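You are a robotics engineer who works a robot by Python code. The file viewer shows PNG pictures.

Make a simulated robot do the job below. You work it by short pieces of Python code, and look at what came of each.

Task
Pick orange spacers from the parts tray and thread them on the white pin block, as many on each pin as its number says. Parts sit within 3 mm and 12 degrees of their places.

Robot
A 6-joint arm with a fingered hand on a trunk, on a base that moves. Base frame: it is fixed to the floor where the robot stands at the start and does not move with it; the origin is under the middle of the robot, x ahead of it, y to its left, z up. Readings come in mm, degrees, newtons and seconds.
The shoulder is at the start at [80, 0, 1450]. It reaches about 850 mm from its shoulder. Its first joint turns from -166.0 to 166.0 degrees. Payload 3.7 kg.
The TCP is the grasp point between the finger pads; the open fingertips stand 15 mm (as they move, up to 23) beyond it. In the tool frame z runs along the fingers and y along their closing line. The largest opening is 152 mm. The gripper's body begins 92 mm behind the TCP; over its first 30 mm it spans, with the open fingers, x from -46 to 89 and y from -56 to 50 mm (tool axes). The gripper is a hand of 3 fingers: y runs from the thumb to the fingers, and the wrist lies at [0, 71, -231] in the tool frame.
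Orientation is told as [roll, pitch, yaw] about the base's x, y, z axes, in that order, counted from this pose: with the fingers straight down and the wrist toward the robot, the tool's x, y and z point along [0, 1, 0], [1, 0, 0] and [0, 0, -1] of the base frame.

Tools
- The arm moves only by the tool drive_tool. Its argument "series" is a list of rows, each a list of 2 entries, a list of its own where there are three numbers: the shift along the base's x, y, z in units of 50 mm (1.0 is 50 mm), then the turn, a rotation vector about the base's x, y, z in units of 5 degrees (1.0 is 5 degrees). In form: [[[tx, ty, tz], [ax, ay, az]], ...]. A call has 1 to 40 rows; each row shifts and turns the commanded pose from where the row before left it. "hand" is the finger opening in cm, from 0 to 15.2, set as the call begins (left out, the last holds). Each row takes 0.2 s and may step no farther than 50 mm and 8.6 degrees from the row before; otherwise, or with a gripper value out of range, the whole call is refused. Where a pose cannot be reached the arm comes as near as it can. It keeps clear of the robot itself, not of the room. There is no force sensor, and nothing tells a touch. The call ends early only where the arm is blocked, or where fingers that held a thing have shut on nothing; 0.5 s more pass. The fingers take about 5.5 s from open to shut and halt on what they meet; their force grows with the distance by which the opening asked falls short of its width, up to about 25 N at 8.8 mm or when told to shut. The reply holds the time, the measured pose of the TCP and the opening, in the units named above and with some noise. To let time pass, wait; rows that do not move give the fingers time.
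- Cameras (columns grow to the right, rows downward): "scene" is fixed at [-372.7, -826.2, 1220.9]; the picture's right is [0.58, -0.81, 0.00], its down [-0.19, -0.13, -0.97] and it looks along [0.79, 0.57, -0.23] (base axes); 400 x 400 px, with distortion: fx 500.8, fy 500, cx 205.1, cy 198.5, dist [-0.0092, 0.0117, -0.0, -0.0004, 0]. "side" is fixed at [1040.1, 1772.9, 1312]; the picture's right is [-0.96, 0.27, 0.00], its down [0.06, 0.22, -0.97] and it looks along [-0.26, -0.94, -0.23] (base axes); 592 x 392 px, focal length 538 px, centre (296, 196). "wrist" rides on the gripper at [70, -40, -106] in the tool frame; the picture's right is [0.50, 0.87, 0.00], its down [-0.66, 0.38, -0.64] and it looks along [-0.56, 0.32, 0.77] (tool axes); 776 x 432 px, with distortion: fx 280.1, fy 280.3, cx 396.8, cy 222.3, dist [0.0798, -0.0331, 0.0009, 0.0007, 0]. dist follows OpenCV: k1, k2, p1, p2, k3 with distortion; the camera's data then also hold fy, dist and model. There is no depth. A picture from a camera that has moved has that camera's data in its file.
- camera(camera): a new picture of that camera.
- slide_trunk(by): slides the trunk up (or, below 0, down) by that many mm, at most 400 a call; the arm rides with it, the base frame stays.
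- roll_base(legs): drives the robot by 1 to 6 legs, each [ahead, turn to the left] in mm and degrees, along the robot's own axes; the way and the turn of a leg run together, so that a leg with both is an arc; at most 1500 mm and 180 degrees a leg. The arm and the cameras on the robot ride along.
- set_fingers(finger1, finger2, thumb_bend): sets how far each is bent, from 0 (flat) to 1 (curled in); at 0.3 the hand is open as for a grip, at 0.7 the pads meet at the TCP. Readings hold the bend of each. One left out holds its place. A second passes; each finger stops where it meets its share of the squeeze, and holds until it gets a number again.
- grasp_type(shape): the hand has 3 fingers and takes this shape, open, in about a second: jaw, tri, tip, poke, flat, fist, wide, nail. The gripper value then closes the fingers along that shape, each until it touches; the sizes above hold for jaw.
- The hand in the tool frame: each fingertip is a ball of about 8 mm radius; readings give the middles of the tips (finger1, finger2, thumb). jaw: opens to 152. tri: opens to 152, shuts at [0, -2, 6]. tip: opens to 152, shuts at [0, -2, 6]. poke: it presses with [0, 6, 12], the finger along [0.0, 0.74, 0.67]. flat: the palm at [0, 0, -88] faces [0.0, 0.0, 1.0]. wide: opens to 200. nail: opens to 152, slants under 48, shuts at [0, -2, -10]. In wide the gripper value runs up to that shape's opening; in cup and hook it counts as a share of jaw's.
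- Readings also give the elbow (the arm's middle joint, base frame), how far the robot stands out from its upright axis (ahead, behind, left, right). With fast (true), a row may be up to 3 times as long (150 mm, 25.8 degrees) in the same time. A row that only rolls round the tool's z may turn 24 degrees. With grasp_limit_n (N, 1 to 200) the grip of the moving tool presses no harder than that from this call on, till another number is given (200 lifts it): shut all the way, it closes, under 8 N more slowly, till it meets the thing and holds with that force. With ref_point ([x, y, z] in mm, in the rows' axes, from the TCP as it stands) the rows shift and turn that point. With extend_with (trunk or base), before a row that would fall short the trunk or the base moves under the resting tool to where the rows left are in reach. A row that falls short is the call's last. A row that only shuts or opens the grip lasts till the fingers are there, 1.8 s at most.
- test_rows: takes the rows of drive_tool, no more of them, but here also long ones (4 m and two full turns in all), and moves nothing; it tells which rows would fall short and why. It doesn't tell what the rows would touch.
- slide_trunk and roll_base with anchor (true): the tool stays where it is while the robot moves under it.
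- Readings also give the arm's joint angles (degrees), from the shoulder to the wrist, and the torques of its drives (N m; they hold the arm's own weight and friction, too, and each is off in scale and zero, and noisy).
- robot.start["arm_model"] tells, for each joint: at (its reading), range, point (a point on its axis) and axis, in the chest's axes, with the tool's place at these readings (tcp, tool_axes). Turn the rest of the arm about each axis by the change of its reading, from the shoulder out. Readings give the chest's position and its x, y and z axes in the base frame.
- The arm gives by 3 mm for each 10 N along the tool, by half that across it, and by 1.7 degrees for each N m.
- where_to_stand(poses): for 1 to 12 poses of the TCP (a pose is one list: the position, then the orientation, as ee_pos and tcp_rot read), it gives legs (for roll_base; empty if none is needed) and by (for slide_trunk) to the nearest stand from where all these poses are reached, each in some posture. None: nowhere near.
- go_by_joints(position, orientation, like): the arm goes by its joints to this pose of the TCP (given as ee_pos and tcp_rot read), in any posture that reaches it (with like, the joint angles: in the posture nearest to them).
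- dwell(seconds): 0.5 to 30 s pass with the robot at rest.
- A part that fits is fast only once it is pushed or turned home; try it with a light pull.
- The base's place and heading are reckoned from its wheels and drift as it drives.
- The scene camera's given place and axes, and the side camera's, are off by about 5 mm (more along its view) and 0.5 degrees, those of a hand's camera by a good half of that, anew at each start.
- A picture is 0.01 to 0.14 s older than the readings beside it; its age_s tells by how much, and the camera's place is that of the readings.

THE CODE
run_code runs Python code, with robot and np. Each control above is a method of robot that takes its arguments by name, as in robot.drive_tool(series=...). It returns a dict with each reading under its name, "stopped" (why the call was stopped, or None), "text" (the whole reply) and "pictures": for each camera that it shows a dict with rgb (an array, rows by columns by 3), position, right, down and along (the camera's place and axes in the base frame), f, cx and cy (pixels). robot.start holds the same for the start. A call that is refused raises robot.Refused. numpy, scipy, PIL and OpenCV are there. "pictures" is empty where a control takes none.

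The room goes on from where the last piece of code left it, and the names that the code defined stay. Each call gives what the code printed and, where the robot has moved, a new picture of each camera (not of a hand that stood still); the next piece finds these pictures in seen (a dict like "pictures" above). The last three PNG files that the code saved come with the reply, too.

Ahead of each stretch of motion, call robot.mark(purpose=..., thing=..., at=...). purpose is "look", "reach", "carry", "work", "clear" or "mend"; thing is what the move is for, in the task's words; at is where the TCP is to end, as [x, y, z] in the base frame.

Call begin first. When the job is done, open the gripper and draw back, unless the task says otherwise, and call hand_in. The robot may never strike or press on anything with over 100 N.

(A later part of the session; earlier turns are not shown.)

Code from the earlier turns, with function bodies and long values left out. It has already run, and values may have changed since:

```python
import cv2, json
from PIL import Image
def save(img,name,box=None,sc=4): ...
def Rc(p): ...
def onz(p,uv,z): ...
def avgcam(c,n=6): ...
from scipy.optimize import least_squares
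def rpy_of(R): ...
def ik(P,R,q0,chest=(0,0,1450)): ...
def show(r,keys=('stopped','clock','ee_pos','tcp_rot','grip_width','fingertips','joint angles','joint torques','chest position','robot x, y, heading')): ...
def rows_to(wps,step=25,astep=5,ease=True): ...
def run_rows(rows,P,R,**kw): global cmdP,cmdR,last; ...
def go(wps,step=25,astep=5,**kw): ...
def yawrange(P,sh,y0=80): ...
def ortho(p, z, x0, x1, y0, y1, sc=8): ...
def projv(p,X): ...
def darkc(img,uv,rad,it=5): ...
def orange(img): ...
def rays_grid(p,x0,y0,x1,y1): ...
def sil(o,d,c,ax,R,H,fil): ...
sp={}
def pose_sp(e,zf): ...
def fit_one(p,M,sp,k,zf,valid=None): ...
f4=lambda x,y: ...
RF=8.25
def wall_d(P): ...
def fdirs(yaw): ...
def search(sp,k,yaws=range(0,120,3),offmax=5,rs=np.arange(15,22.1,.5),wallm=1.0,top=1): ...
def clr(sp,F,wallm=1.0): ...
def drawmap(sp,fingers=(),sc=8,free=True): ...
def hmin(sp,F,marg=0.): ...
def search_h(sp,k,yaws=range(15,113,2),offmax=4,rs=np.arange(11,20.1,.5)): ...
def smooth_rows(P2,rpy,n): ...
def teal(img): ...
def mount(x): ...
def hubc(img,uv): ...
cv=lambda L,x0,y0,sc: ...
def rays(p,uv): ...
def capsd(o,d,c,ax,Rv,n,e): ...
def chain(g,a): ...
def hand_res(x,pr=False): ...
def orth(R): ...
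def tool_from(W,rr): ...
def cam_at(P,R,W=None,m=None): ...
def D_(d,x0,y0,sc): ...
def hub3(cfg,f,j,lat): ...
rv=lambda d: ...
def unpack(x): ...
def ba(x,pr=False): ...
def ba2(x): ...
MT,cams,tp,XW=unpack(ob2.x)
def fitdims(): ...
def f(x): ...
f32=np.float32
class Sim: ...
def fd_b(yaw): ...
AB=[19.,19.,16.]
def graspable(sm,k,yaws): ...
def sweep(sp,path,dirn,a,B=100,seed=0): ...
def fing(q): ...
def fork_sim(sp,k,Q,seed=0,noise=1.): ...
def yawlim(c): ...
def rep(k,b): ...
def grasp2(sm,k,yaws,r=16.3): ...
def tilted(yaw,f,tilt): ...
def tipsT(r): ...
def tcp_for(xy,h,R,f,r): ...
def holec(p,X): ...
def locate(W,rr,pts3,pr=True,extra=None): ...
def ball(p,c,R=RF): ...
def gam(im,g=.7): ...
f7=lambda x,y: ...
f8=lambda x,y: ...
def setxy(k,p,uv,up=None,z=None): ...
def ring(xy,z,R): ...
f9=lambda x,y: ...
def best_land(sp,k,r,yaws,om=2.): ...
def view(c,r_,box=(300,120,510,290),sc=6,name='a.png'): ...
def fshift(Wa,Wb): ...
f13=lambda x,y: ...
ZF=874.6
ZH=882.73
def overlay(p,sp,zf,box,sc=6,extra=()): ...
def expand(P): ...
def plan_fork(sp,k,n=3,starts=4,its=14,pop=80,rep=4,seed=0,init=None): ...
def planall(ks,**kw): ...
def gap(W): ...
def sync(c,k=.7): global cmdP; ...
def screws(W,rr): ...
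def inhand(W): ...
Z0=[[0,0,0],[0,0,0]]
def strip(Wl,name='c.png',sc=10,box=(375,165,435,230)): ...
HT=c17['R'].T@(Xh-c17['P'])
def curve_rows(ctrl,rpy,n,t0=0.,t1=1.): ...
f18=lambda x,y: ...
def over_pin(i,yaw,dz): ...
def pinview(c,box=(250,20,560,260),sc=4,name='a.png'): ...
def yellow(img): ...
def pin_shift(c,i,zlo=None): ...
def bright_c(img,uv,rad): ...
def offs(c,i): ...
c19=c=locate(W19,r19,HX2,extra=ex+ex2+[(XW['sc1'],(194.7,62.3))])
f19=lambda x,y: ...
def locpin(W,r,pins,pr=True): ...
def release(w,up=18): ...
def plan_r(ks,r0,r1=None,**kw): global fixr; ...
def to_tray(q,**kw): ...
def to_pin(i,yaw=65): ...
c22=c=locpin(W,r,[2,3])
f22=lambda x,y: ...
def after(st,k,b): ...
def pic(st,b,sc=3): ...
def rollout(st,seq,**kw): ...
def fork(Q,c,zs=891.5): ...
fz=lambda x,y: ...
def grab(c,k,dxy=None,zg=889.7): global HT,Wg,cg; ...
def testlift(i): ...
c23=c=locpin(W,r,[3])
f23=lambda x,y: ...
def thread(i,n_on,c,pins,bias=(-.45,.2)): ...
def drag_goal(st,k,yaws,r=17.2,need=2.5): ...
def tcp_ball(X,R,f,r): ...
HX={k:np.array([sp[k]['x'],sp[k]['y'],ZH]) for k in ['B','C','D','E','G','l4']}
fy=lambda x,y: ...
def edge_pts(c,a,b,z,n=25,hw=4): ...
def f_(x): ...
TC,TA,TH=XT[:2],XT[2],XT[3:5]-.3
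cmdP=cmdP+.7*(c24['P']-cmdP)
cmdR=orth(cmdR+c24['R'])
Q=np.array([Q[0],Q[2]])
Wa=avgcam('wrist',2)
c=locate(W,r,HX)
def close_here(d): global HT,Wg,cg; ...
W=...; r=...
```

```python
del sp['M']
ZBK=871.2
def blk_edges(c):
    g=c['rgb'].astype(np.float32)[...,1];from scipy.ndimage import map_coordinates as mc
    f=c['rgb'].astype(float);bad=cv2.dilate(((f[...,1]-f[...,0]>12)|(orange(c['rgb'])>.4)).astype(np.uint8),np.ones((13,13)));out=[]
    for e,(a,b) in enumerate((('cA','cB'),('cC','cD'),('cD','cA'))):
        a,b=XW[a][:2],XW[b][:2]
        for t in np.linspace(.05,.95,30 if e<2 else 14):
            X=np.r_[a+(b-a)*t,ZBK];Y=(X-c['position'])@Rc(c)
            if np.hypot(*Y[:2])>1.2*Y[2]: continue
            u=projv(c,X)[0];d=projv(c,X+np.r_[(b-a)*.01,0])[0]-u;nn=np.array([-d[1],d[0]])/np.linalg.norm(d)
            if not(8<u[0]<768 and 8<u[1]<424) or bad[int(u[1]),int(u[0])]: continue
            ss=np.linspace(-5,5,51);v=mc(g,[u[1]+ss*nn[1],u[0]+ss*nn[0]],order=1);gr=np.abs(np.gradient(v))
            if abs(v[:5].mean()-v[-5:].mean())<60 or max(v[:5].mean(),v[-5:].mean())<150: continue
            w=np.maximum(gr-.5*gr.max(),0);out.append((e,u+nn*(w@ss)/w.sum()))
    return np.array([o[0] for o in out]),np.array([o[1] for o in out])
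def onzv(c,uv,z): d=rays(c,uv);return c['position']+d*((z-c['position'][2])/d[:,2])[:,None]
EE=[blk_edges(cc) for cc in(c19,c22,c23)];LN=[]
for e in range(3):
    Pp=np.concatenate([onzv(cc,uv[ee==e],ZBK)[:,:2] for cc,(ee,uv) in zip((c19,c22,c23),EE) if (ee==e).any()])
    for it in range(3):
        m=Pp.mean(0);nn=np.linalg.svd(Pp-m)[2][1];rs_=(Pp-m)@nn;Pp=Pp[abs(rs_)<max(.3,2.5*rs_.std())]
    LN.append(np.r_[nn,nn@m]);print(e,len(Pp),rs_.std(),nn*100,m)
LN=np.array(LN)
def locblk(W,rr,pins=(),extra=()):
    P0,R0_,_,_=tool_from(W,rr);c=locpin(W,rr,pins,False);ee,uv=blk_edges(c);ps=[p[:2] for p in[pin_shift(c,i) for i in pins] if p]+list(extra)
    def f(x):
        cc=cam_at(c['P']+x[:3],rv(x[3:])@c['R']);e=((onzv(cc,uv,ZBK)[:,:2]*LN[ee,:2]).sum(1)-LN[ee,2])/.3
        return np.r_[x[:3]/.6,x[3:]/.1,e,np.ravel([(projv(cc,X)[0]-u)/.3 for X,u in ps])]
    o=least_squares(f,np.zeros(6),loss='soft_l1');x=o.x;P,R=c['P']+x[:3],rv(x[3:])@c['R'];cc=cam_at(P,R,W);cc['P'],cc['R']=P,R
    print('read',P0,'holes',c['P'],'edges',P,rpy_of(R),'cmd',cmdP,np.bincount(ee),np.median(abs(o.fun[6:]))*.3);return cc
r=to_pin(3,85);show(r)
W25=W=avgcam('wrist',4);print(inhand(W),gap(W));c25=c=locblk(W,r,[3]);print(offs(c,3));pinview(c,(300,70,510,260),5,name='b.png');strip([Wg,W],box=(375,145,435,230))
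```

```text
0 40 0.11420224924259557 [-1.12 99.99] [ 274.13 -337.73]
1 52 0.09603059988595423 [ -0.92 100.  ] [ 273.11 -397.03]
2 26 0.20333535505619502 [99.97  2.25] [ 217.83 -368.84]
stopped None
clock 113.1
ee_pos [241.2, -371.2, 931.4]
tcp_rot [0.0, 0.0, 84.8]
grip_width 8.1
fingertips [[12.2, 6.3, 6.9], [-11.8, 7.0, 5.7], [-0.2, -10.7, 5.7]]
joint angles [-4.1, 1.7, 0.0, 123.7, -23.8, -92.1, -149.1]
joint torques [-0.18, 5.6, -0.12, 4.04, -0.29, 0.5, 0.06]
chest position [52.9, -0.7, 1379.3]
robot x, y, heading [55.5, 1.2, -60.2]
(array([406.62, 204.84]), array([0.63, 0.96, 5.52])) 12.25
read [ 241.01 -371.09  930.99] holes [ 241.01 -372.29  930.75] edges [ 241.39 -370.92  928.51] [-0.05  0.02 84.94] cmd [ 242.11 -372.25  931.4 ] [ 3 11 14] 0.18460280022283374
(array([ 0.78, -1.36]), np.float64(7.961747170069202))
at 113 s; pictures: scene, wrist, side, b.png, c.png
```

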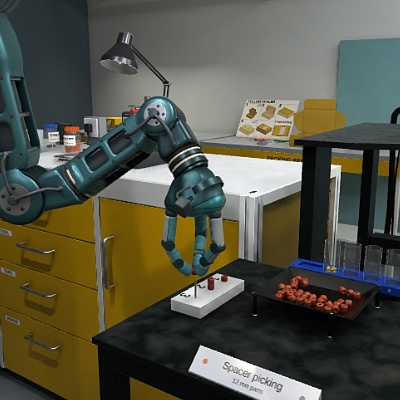

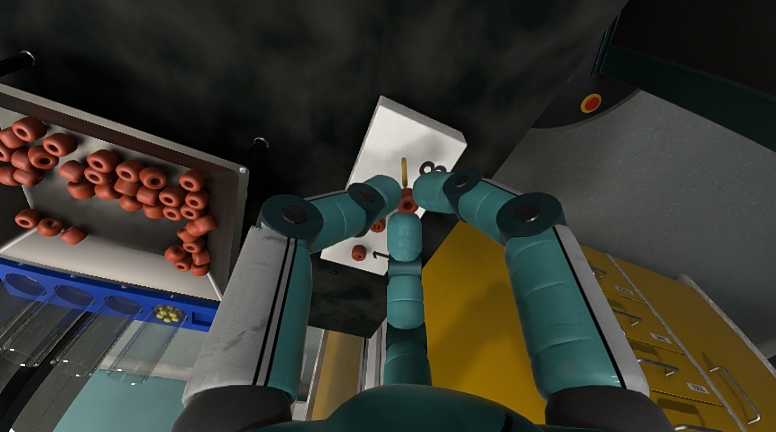

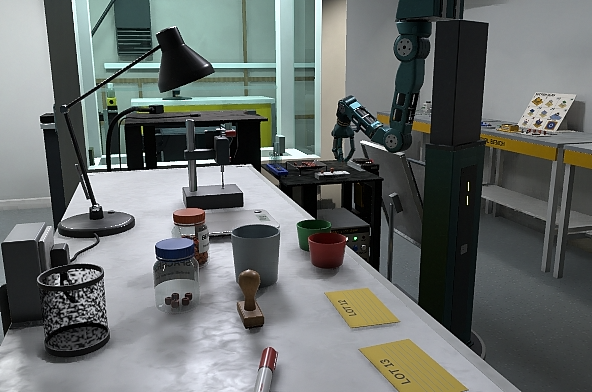

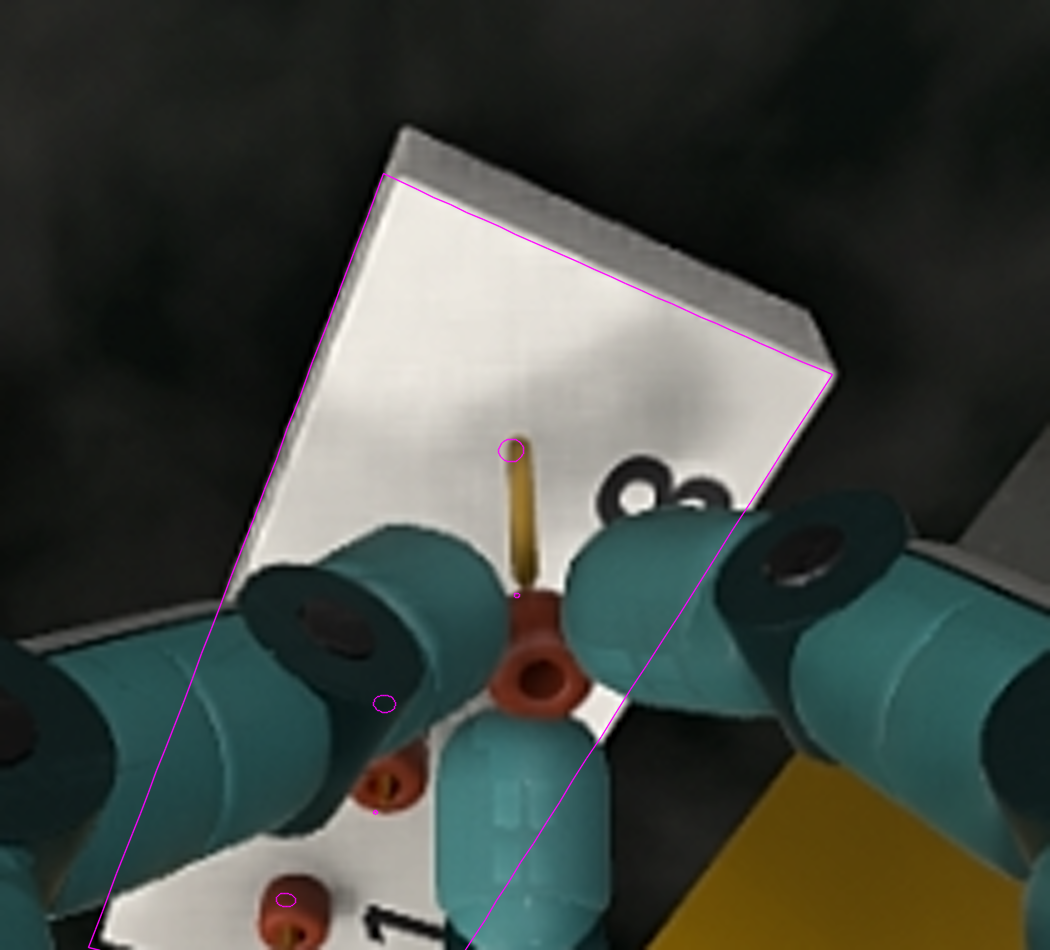

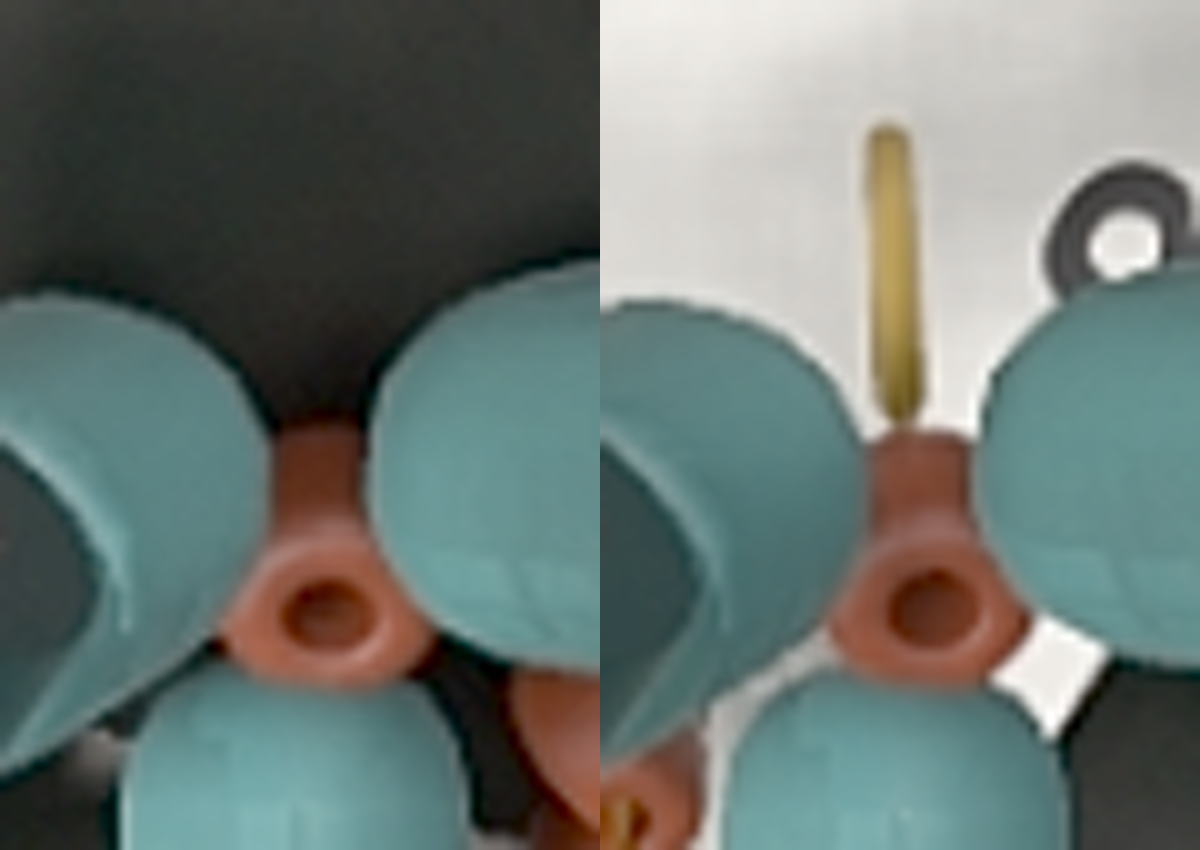

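```python
HX2={k:np.array([sp[k]['x'],sp[k]['y'],ZH]) for k in ['E','G','C','D','B','I','l4']}
c25=c=locpin(W25,r,[3]);print(offs(c,3));pinview(c,(300,70,510,280),5,name='b.png')
Image.fromarray(gam(overlay(c,sp,ZF,(110,150,250,290),8))).save('a.png')
```

```text
read [ 241.01 -371.09  930.99] vision [ 241.01 -372.28  930.75] [-0.01  0.02 84.89] cmd [ 242.11 -372.25  931.4 ] [ 0.  0. 85.] {'E': 0.2, 'G': 0.4, 'C': 0.2, 'D': 0.2, 'B': 0.2, 'I': 0.6, 'l4': 0.4, 'x0': 0.2}
(array([1.17, 0.  ]), np.float64(10.192605917467858))
at 113 s; pictures: b.png, a.png
```

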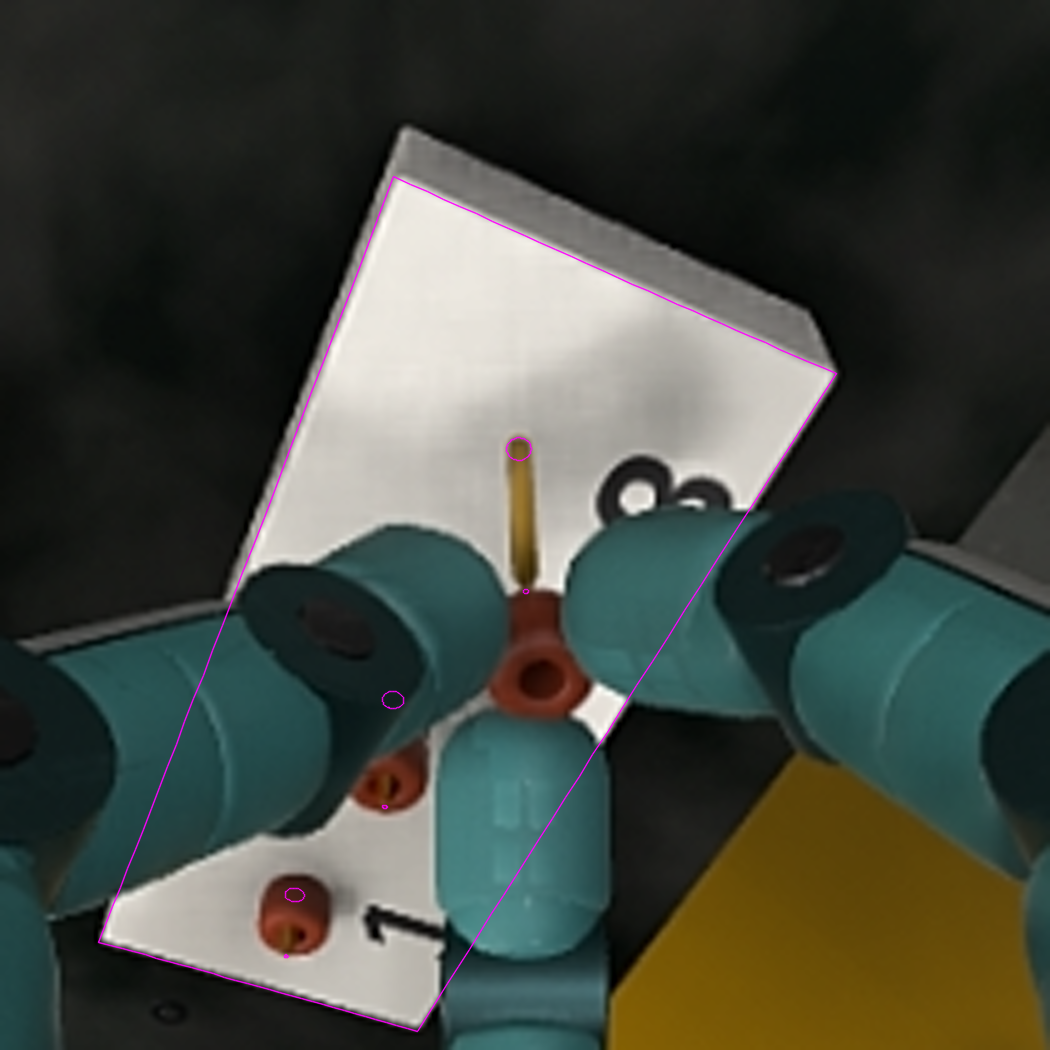

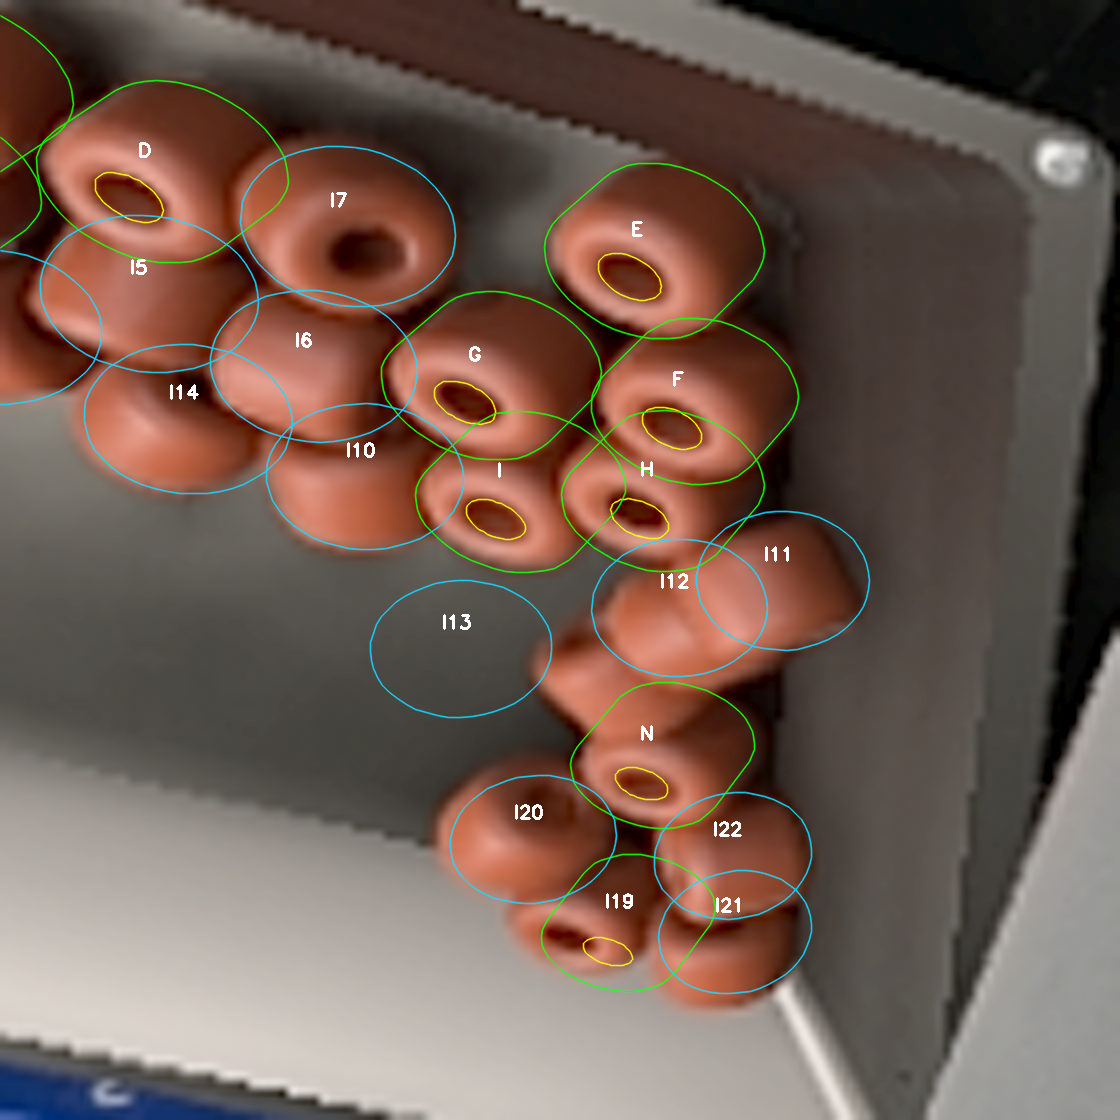

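```python
f25=lambda x,y:cv([(x,y)],110,150,8)[0]
setxy('l13',c25,f25(622,678),z=879.6);setxy('l12',c25,f25(694,615),z=879.8);setxy('l20',c25,f25(522,830),z=879.6);setxy('l19',c25,f25(572,939));setxy('l21',c25,f25(725,945),z=882)
def track(cref,cn,xy,hw=7):
    a=ortho(cref,ZBK,xy[0]-hw,xy[0]+hw,xy[1]-hw,xy[1]+hw,4);b=ortho(cn,ZBK,xy[0]-hw-3,xy[0]+hw+3,xy[1]-hw-3,xy[1]+hw+3,4)
    if max(((t[...,1].astype(int)-t[...,0])>14).mean() for t in(a,b))>.01: return None
    M=np.array([[1,0,12],[0,1,12]],np.float32)
    try: cc,M=cv2.findTransformECC(a[...,1].astype(np.float32),b[...,1].astype(np.float32),M,cv2.MOTION_TRANSLATION,(3,100,1e-5),None,5)
    except Exception: return None
    if cc<.97: return None
    X=np.r_[xy,ZBK];return X,projv(cn,X+[(M[1,2]-12)/4,(M[0,2]-12)/4,0])[0]
_locpin=locpin
def locpin(W,r,pins,pr=True):
    c0=locate(W,r,HX2,False);ex=[track(c25,c0,xy) for xy in[XW[k][:2] for k in('cA','cB','cC','cD')]]
    return locate(W,r,HX2,pr,[e for e in ex if e])
c,r=thread(3,0.2,c25,[],bias=(-.1,0))
```

```text
read [ 242.47 -372.32  922.23] vision [ 241.85 -372.23  921.47] [ 0.07 -0.06 84.91] cmd [ 243.18 -372.25  922.41] [ 0.  0. 85.] {'E': 0.1, 'G': 0.3, 'C': 0.2, 'D': 0.3, 'B': 0.2, 'I': 1.1, 'l4': 0.6, 'x0': 0.2, 'x1': 0.0}
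at tip [ 0.35 -0.07] 0.9168031181213792 [406.65 204.83]
stopped None
clock 116.1
grip_width 8.1
joint torques [-0.08, 5.12, -0.14, 4.8, -0.35, 0.41, 0.01]
read [ 242.08 -370.94  891.82] vision [ 243.34 -371.74  891.98] [ 0.03 -0.05 84.69] cmd [ 243.42 -372.3   892.5 ] [ 0.  0. 85.] {'E': 3.4, 'G': 1.2, 'C': 0.5, 'D': 0.1, 'I': 8.3, 'l4': 8.1, 'x0': 0.5}
down (array([-1.16, -0.55]), np.float64(-28.57442706287543)) [407.46 204.9 ]
at 116 s; pictures: scene, wrist, side, c.png
```

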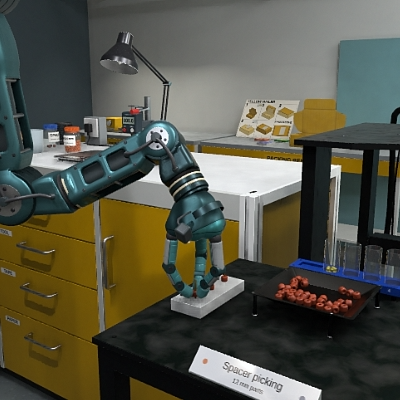

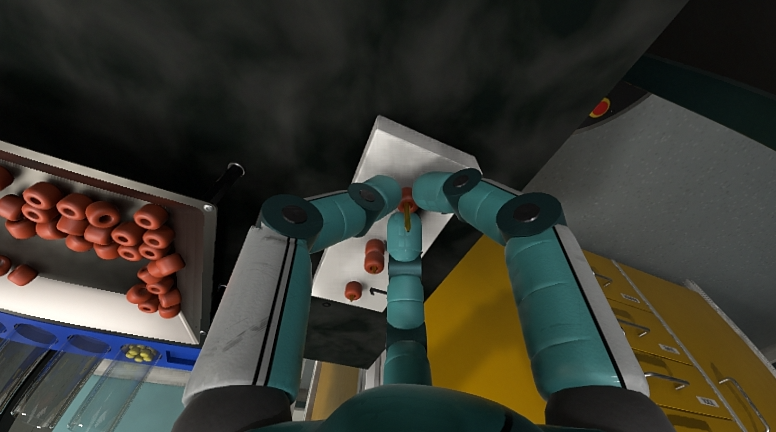

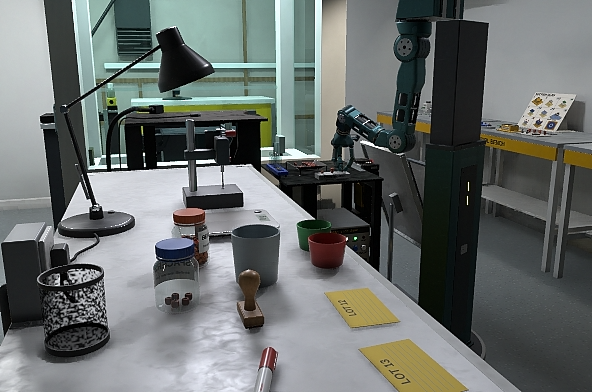

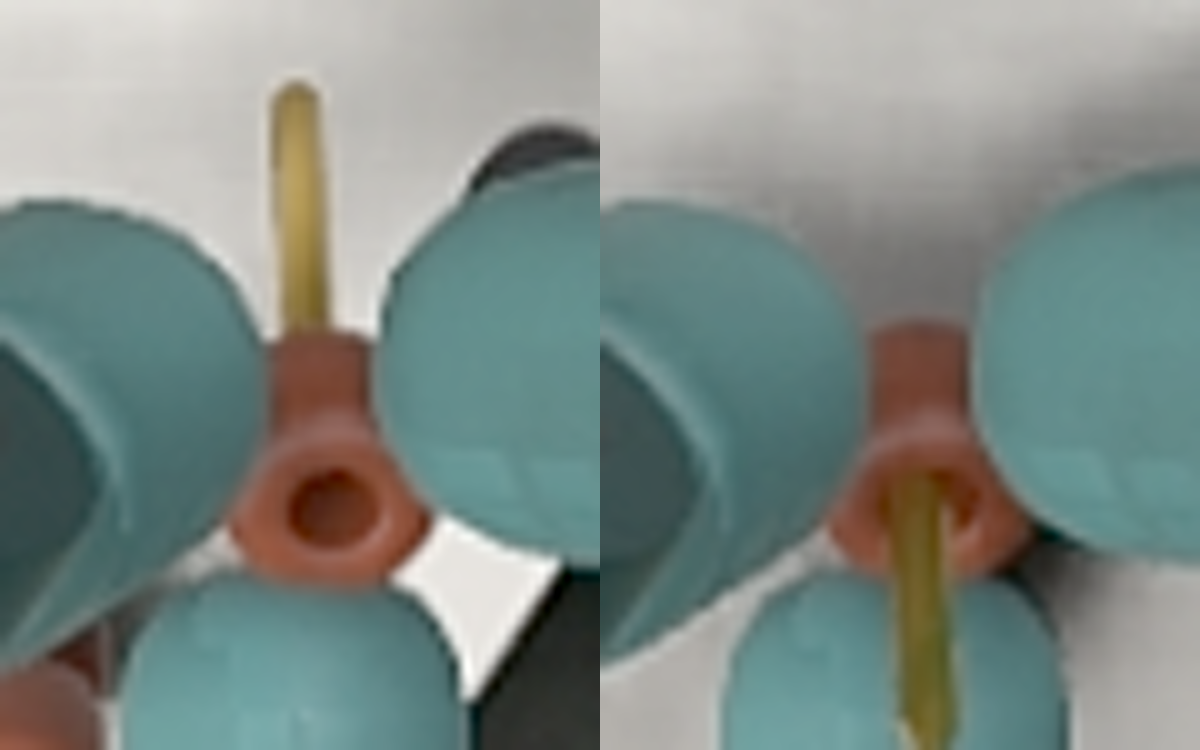

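```python
import inspect
print(cmdP,cmdR)
W=avgcam('wrist',3)
strip([W])
```

```text
[ 243.42 -372.3   892.5 ] [[-1.    0.09  0.  ]
 [ 0.09  1.    0.  ]
 [ 0.    0.   -1.  ]]
at 116 s; pictures: c.png
```

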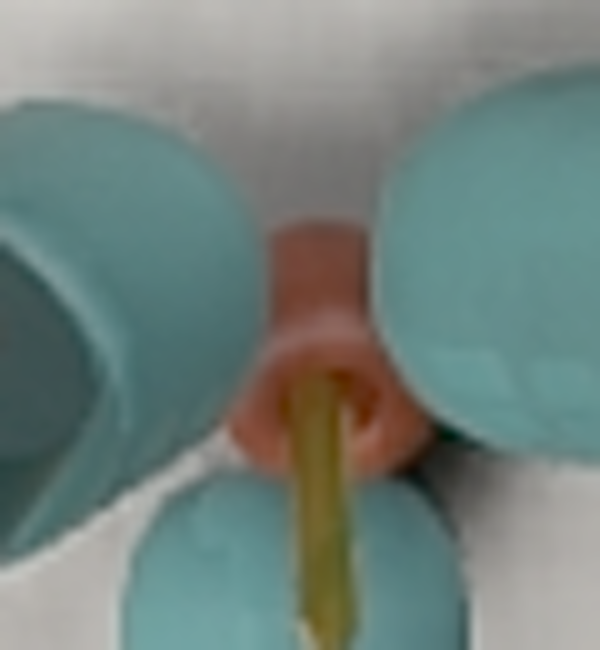

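```python
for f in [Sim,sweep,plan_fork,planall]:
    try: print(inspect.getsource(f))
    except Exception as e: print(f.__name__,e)
Image.fromarray(drawmap(sp,sc=7)).save('a.png')
```

```text
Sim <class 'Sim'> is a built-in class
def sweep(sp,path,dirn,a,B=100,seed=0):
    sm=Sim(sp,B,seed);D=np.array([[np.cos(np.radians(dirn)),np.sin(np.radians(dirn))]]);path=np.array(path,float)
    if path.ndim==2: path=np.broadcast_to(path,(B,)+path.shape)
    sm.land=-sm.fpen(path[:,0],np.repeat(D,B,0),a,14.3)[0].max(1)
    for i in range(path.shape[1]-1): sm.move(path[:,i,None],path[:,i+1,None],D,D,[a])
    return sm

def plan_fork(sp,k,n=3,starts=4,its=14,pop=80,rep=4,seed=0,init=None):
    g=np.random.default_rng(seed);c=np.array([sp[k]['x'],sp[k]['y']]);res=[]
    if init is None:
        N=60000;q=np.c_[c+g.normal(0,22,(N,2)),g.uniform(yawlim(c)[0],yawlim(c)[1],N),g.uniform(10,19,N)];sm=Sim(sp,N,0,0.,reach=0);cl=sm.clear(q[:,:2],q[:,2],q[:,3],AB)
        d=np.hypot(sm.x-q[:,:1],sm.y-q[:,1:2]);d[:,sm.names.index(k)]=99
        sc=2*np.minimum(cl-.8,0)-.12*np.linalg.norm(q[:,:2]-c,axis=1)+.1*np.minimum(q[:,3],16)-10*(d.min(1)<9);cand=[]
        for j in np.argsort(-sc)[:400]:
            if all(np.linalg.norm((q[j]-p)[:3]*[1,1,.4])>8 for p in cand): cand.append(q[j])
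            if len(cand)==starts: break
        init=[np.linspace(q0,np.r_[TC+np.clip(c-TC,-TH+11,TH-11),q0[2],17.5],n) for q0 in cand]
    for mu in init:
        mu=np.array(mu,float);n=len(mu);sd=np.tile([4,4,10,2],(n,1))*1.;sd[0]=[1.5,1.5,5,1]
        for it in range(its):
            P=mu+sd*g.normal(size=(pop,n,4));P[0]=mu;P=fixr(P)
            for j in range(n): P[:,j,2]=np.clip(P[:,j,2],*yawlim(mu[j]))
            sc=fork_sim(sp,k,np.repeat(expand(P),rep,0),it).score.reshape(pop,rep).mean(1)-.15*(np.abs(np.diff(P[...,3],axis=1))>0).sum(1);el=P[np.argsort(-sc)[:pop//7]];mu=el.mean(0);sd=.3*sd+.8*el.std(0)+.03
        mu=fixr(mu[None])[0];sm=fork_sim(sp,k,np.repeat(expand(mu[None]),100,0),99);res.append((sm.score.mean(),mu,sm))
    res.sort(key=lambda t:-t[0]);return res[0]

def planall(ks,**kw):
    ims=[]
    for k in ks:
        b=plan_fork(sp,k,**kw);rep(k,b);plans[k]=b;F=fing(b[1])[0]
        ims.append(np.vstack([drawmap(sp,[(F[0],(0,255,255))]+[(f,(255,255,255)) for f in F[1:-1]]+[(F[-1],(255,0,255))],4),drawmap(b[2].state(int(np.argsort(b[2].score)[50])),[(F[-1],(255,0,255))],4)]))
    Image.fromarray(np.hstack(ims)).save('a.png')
at 116 s; pictures: a.png
```

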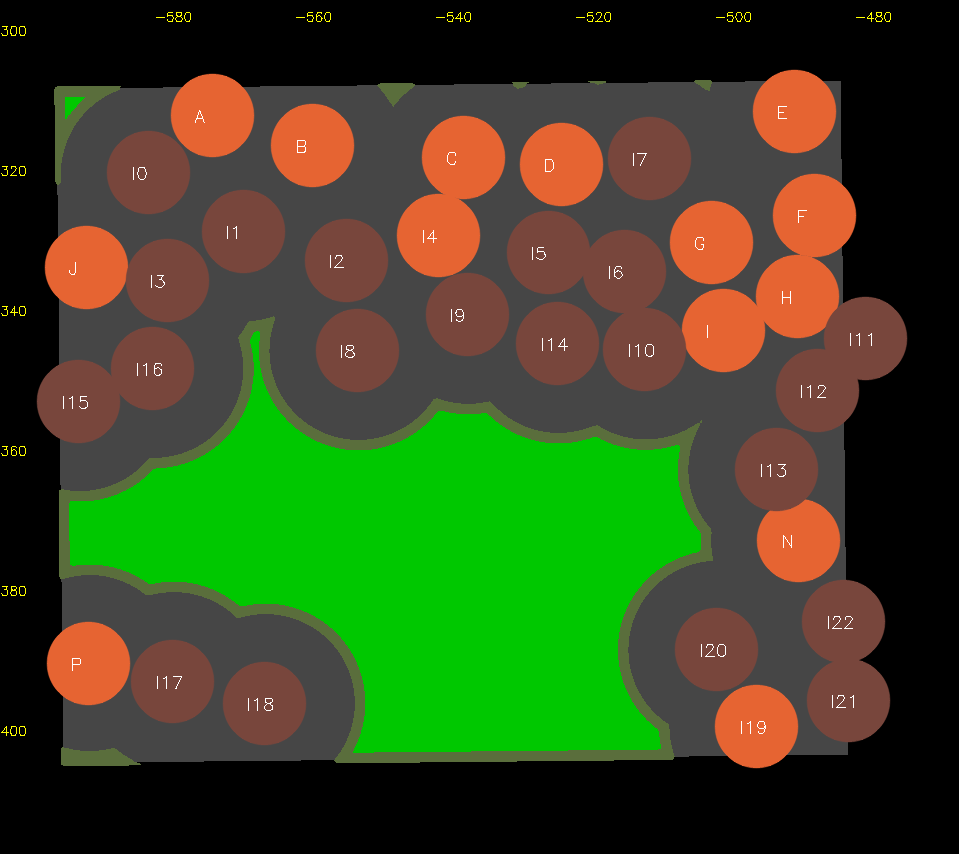

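```python
import time
t0=time.time()
plan_r(['N','I','l4'],17.2,17.2,n=4,starts=4,its=12)
print(time.time()-t0)
```

```text
N score -8.3 ok 0.86 land 2.5 jam 1.3 oth 15.3 mv 106 wl 6.5 [[375.6, -523.7, 71.8, 17.2], [369.4, -513.4, 57.3, 17.2], [368.7, -507.0, 58.0, 17.2], [369.0, -498.8, 81.1, 17.2]]
I score -11.4 ok 0.82 land 1.9 jam 1.6 oth 11.1 mv 224 wl 5.1 [[371.8, -527.8, 38.9, 17.2], [355.4, -513.2, 32.2, 17.2], [355.9, -503.6, 25.2, 17.2], [339.9, -505.6, 21.6, 17.2]]
l4 score -14.9 ok 0.74 land 5.2 jam 1.3 oth 11.0 mv 256 wl 5.4 [[373.8, -543.4, 61.2, 17.2], [359.0, -535.3, 53.4, 17.2], [337.1, -538.5, 43.6, 17.2], [324.3, -553.1, 47.7, 17.2]]
21.859219789505005
at 116 s; pictures: a.png
```

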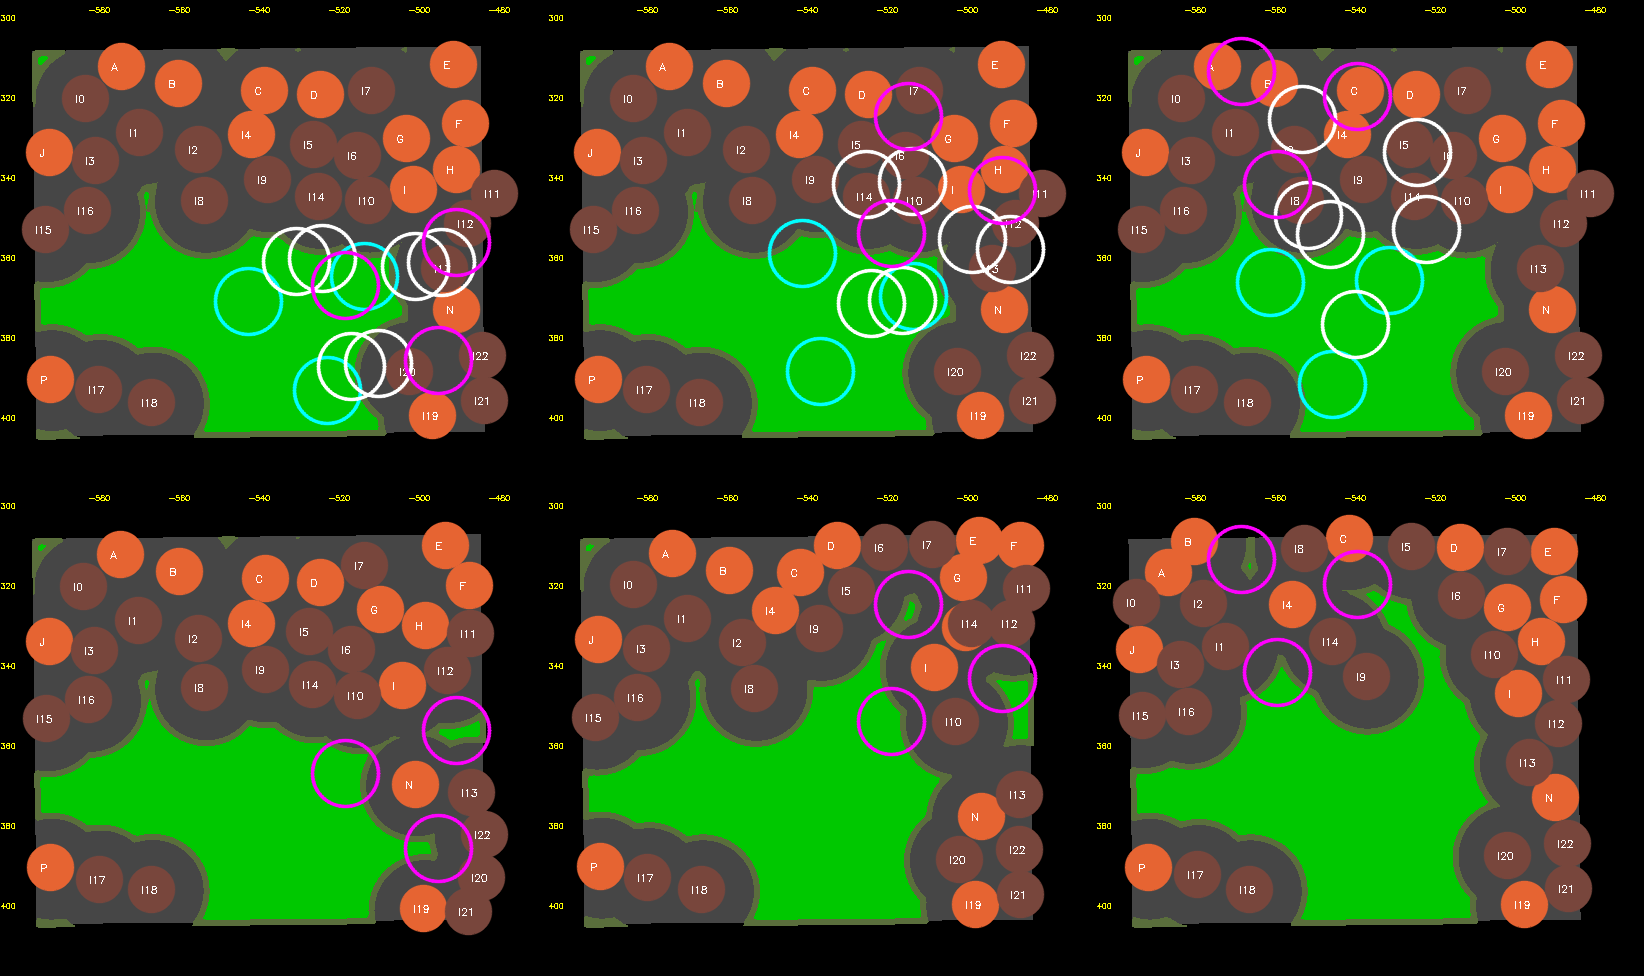

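```python
print(AB,RF,ZF,TA)
def qual(sm,cands,yaws=np.arange(30,106,7.5),r=16.3):
    out=[]
    for k in cands:
        i=sm.names.index(k);c=np.stack([sm.x[:,i],sm.y[:,i]],1);best=np.full(sm.B,-99.)
        for yw in yaws:
            D=fd_b(np.full(sm.B,yw));F=c[:,None]+D*r;s=np.zeros(sm.B)
            for f in range(3):
                p=sm.fpen(F[:,f].astype(f32),D[:,f].astype(f32),AB[f],14.5)[0]+.7;p[:,i]=0
                s-=np.maximum(p,0).sum(1)+2*np.maximum(2-wall_d(F[:,f]),0)
            best=np.maximum(best,s)
        out.append(best)
    return np.array(out).T
CANDS=['I','G','H','N','F','D','l4','C']
def rake_sc(st,P,dirn,a,seed,cands=CANDS):
    sm=sweep(st,P,dirn,a,len(P),seed);q=qual(sm,cands);sm.q=q;qs=-np.sort(-q,1)
    L=np.linalg.norm(np.diff(P,axis=1),axis=-1).sum(1);wl=wall_d(P)
    out=np.maximum(1.5-wall_d(np.stack([sm.x,sm.y],-1)),0).sum(1)-np.maximum(1.5-wall_d(sm.C),0).sum()
    sm.out=out;sm.qs=qs
    sm.score=qs[:,0]+.6*qs[:,1]-.03*L+2*np.minimum(sm.land-.7,0)+2*np.minimum(wl[:,0]+3.5,0)+2*np.minimum(wl[:,1:]-2,0).sum(1)-.5*out-3*np.maximum(sm.jam-.5,0)
    return sm
def plan_rake(st,mu,dirn,a,its=14,pop=70,rep_=5,seed=0,sd0=5,cands=CANDS):
    g=np.random.default_rng(seed);mu=np.array(mu,float);sd=np.full(mu.shape,float(sd0));sd[0]=1.2
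    for it in range(its):
        P=mu+sd*g.normal(size=(pop,)+mu.shape);P[0]=mu
        sc=rake_sc(st,np.repeat(P,rep_,0),dirn,a,it,cands).score.reshape(pop,rep_).mean(1);el=P[np.argsort(-sc)[:pop//7]];mu=el.mean(0);sd=.3*sd+.8*el.std(0)+.03
    sm=rake_sc(st,np.repeat(mu[None],100,0),dirn,a,99,cands)
    print('score %.1f q1 %.1f q2 %.1f out %.1f jam %.1f land %.1f'%(sm.score.mean(),sm.qs[:,0].mean(),sm.qs[:,1].mean(),sm.out.mean(),sm.jam.mean(),sm.land.mean()),dict(zip(cands,sm.q.mean(0).round(1).tolist())),mu.round(1).tolist())
    return sm.score.mean(),mu,sm
def rakepics(R_,st):
    Image.fromarray(np.hstack([np.vstack([drawmap(st,[(b[1][:1],(0,255,255)),(b[1][1:-1],(255,255,255)),(b[1][-1:],(255,0,255))],3),drawmap(b[2].state(int(np.argsort(b[2].score)[50])),[(b[1][-1:],(255,0,255))],3)]) for b in R_])).save('a.png')
t0=time.time();RK=[]
for mu in ([[304.5,-501.5],[320,-498],[340,-498],[362,-508]],[[304,-529],[320,-520],[332,-500],[360,-505]],[[305,-546],[320,-543],[340,-538],[365,-538]],[[358,-530],[330,-520],[320,-500],[335,-492],[360,-510]]):
    RK.append(plan_rake(sp,mu,225,AB[2]))
rakepics(RK,sp);print(time.time()-t0)
```

```text
[19.0, 19.0, 16.0] 8.25 874.6 0.010318490312353623
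score -11.5 q1 -2.6 q2 -15.9 out -7.5 jam 0.5 land 0.8 {'I': -5.9, 'G': -27.7, 'H': -13.8, 'N': -52.3, 'F': -36.1, 'D': -44.6, 'l4': -53.4, 'C': -41.2} [[303.7, -503.0], [318.6, -492.3], [335.0, -486.1], [373.1, -519.5]]
score -13.9 q1 -2.4 q2 -18.7 out -7.5 jam 0.8 land 1.1 {'I': -4.0, 'G': -27.9, 'H': -18.6, 'N': -55.8, 'F': -34.6, 'D': -38.2, 'l4': -47.4, 'C': -35.9} [[303.8, -526.6], [319.5, -502.9], [328.6, -485.9], [374.2, -512.7]]
score -14.2 q1 -0.3 q2 -26.6 out -7.5 jam 0.4 land 1.4 {'I': -48.7, 'G': -59.8, 'H': -54.6, 'N': -40.5, 'F': -56.6, 'D': -34.7, 'l4': -0.3, 'C': -26.6} [[304.6, -544.9], [312.7, -542.3], [326.2, -543.3], [358.3, -536.2]]
score -10.6 q1 -2.4 q2 -11.7 out -7.5 jam 0.8 land 2.2 {'I': -4.3, 'G': -28.4, 'H': -16.5, 'N': -47.0, 'F': -32.2, 'D': -43.3, 'l4': -39.8, 'C': -44.6} [[358.6, -530.3], [336.9, -526.2], [315.7, -492.3], [337.5, -486.1], [373.4, -516.2]]
9.280492544174194
at 116 s; pictures: a.png
```

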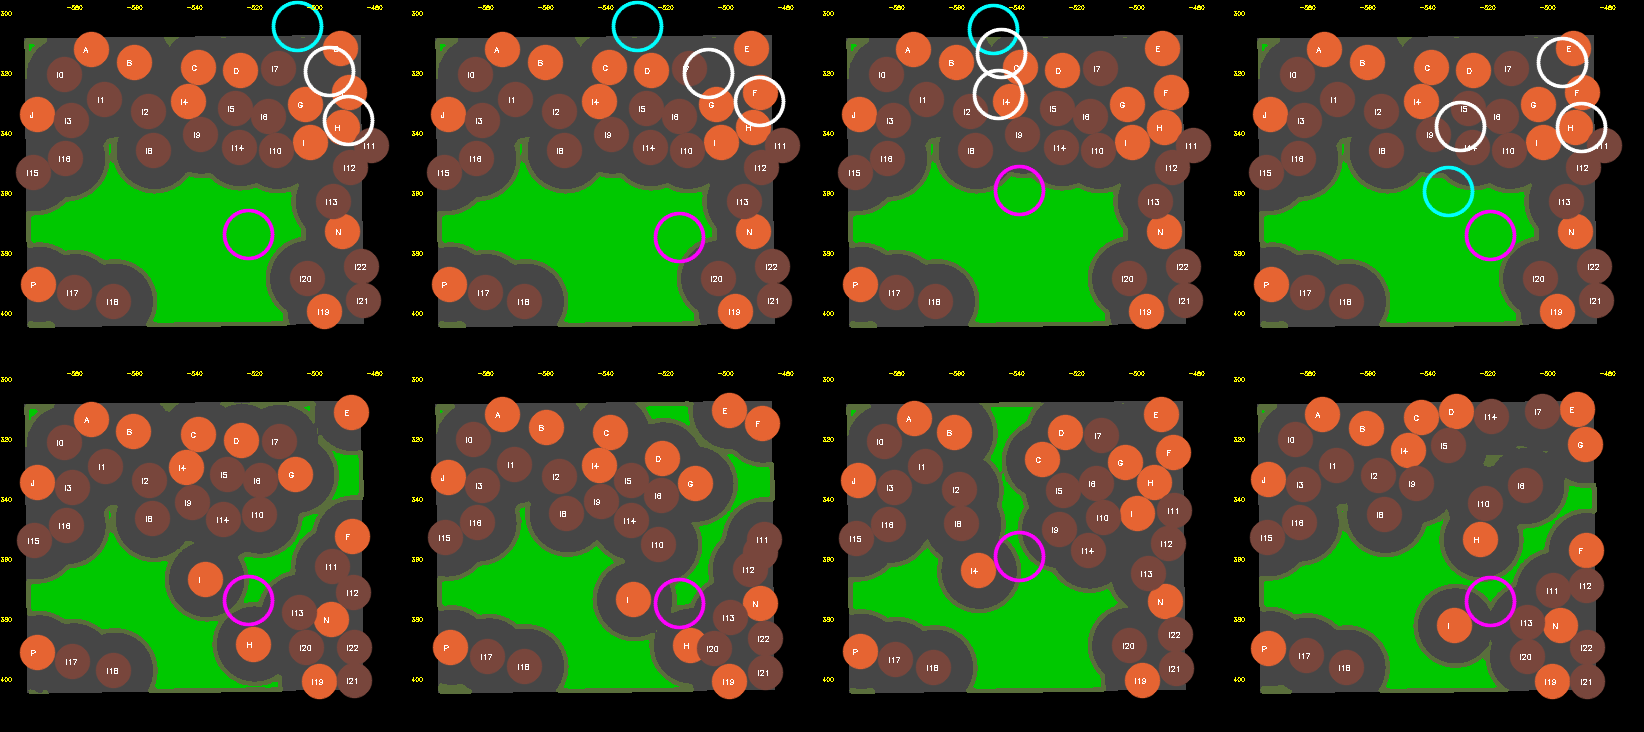

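```python
t0=time.time();RK2=[]
for mu in ([[304.6,-545],[312,-541],[326,-540],[345,-535],[365,-540]],[[304,-529],[312,-533],[326,-537],[345,-540],[365,-545]],[[304,-536],[312,-535],[326,-535],[345,-535],[365,-535]],[[304.6,-545],[312,-543],[326,-546],[345,-550],[365,-550]],[[304.6,-545],[305,-536],[320,-535],[345,-545],[365,-550]],[[303.7,-503],[318.6,-493],[333,-489],[352,-505],[372,-525]],[[303.7,-503],[316,-497],[330,-496],[350,-507],[370,-525]]):
  best=None
  for s in (0,1):
    b=plan_rake(sp,mu,225,AB[2],its=18,seed=s,sd0=4,cands=CANDS+['B'])
    if best is None or b[0]>best[0]: best=b
  RK2.append(best)
RK2.sort(key=lambda b:-b[0])
rakepics(RK2[:4],sp);print(time.time()-t0)
```

```text
score -4.7 q1 -1.1 q2 -8.5 out -7.5 jam 0.4 land 1.4 {'I': -51.4, 'G': -59.0, 'H': -57.5, 'N': -40.8, 'F': -58.5, 'D': -31.9, 'l4': -8.4, 'C': -1.2, 'B': -36.4} [[304.2, -544.4], [312.4, -529.4], [325.3, -534.6], [348.2, -531.3], [366.8, -539.5]]
score -15.6 q1 -2.6 q2 -25.0 out -7.5 jam 0.3 land 1.8 {'I': -48.5, 'G': -59.7, 'H': -53.1, 'N': -40.4, 'F': -55.4, 'D': -37.6, 'l4': -3.2, 'C': -24.7, 'B': -33.1} [[304.1, -545.0], [313.7, -542.7], [325.3, -547.0], [348.9, -537.4], [358.1, -534.1]]
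score -14.6 q1 -1.3 q2 -24.1 out -7.5 jam 0.3 land 1.2 {'I': -47.5, 'G': -58.4, 'H': -49.6, 'N': -40.3, 'F': -54.6, 'D': -34.8, 'l4': -1.3, 'C': -24.1, 'B': -39.6} [[303.9, -527.5], [314.9, -533.8], [349.1, -544.3], [342.6, -550.4], [364.3, -539.5]]
score -12.9 q1 -0.7 q2 -22.7 out -7.5 jam 0.3 land 1.3 {'I': -49.3, 'G': -56.7, 'H': -49.7, 'N': -40.3, 'F': -54.9, 'D': -37.8, 'l4': -0.8, 'C': -22.7, 'B': -42.5} [[303.7, -526.7], [315.1, -530.4], [329.5, -538.4], [348.4, -552.4], [366.3, -542.1]]
score -6.0 q1 -1.7 q2 -6.7 out -7.5 jam 0.4 land 0.1 {'I': -51.7, 'G': -58.2, 'H': -57.1, 'N': -40.7, 'F': -57.2, 'D': -28.9, 'l4': -6.3, 'C': -2.2, 'B': -35.9} [[303.2, -535.5], [317.3, -533.7], [330.2, -534.7], [349.8, -530.8], [367.3, -539.7]]
score -5.2 q1 -1.4 q2 -8.6 out -7.5 jam 0.4 land 1.2 {'I': -50.7, 'G': -59.0, 'H': -56.3, 'N': -40.8, 'F': -58.2, 'D': -32.2, 'l4': -8.6, 'C': -1.5, 'B': -36.5} [[303.7, -542.9], [311.2, -530.6], [320.1, -532.7], [347.8, -533.2], [367.9, -539.5]]
score -13.8 q1 -0.6 q2 -23.7 out -7.5 jam 0.6 land 1.6 {'I': -48.1, 'G': -62.2, 'H': -53.0, 'N': -40.7, 'F': -57.5, 'D': -39.9, 'l4': -0.7, 'C': -45.8, 'B': -23.7} [[304.5, -545.2], [314.7, -542.1], [331.2, -535.1], [340.1, -553.5], [366.6, -536.3]]
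score -13.1 q1 -1.0 q2 -22.5 out -7.5 jam 0.5 land 1.7 {'I': -46.1, 'G': -60.6, 'H': -53.6, 'N': -40.7, 'F': -57.2, 'D': -37.1, 'l4': -1.0, 'C': -37.6, 'B': -22.5} [[304.4, -545.8], [325.6, -539.8], [334.2, -540.1], [343.8, -554.6], [364.5, -536.5]]
score -13.9 q1 -1.1 q2 -23.1 out -7.5 jam 0.5 land 1.4 {'I': -49.4, 'G': -55.5, 'H': -57.5, 'N': -40.9, 'F': -59.6, 'D': -31.0, 'l4': -1.1, 'C': -37.5, 'B': -23.2} [[304.3, -544.5], [311.6, -538.6], [332.5, -538.7], [341.0, -554.5], [365.9, -532.2]]
score -13.8 q1 -1.6 q2 -22.7 out -7.5 jam 0.4 land 1.8 {'I': -46.3, 'G': -57.5, 'H': -53.2, 'N': -40.7, 'F': -58.2, 'D': -36.8, 'l4': -1.6, 'C': -31.8, 'B': -22.7} [[304.0, -544.7], [311.8, -532.8], [327.6, -541.2], [345.9, -554.7], [367.1, -550.2]]
score -12.3 q1 -2.8 q2 -17.0 out -7.5 jam 0.5 land 0.7 {'I': -5.9, 'G': -30.3, 'H': -15.4, 'N': -52.3, 'F': -33.7, 'D': -42.0, 'l4': -54.5, 'C': -42.6, 'B': -39.0} [[303.6, -503.7], [321.7, -492.9], [333.2, -486.7], [349.8, -500.9], [374.5, -517.3]]
score -10.3 q1 -2.3 q2 -15.2 out -7.5 jam 0.5 land 1.2 {'I': -6.2, 'G': -30.2, 'H': -12.1, 'N': -53.7, 'F': -35.9, 'D': -41.8, 'l4': -54.5, 'C': -42.8, 'B': -38.6} [[303.3, -502.7], [318.3, -495.1], [337.5, -487.3], [353.2, -504.0], [373.6, -516.4]]
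score -13.0 q1 -2.9 q2 -18.4 out -7.5 jam 0.5 land 1.0 {'I': -5.9, 'G': -30.2, 'H': -17.7, 'N': -50.6, 'F': -31.9, 'D': -43.1, 'l4': -54.4, 'C': -42.6, 'B': -38.8} [[303.6, -502.4], [320.4, -493.8], [331.5, -487.2], [352.2, -501.1], [373.4, -516.7]]
score -12.1 q1 -2.3 q2 -17.2 out -7.5 jam 0.5 land 0.7 {'I': -5.6, 'G': -30.4, 'H': -16.6, 'N': -48.9, 'F': -31.7, 'D': -42.1, 'l4': -54.1, 'C': -42.4, 'B': -38.6} [[303.6, -503.8], [323.7, -493.4], [328.3, -487.4], [353.1, -499.6], [373.3, -517.5]]
44.65226340293884
at 116 s; pictures: a.png
```

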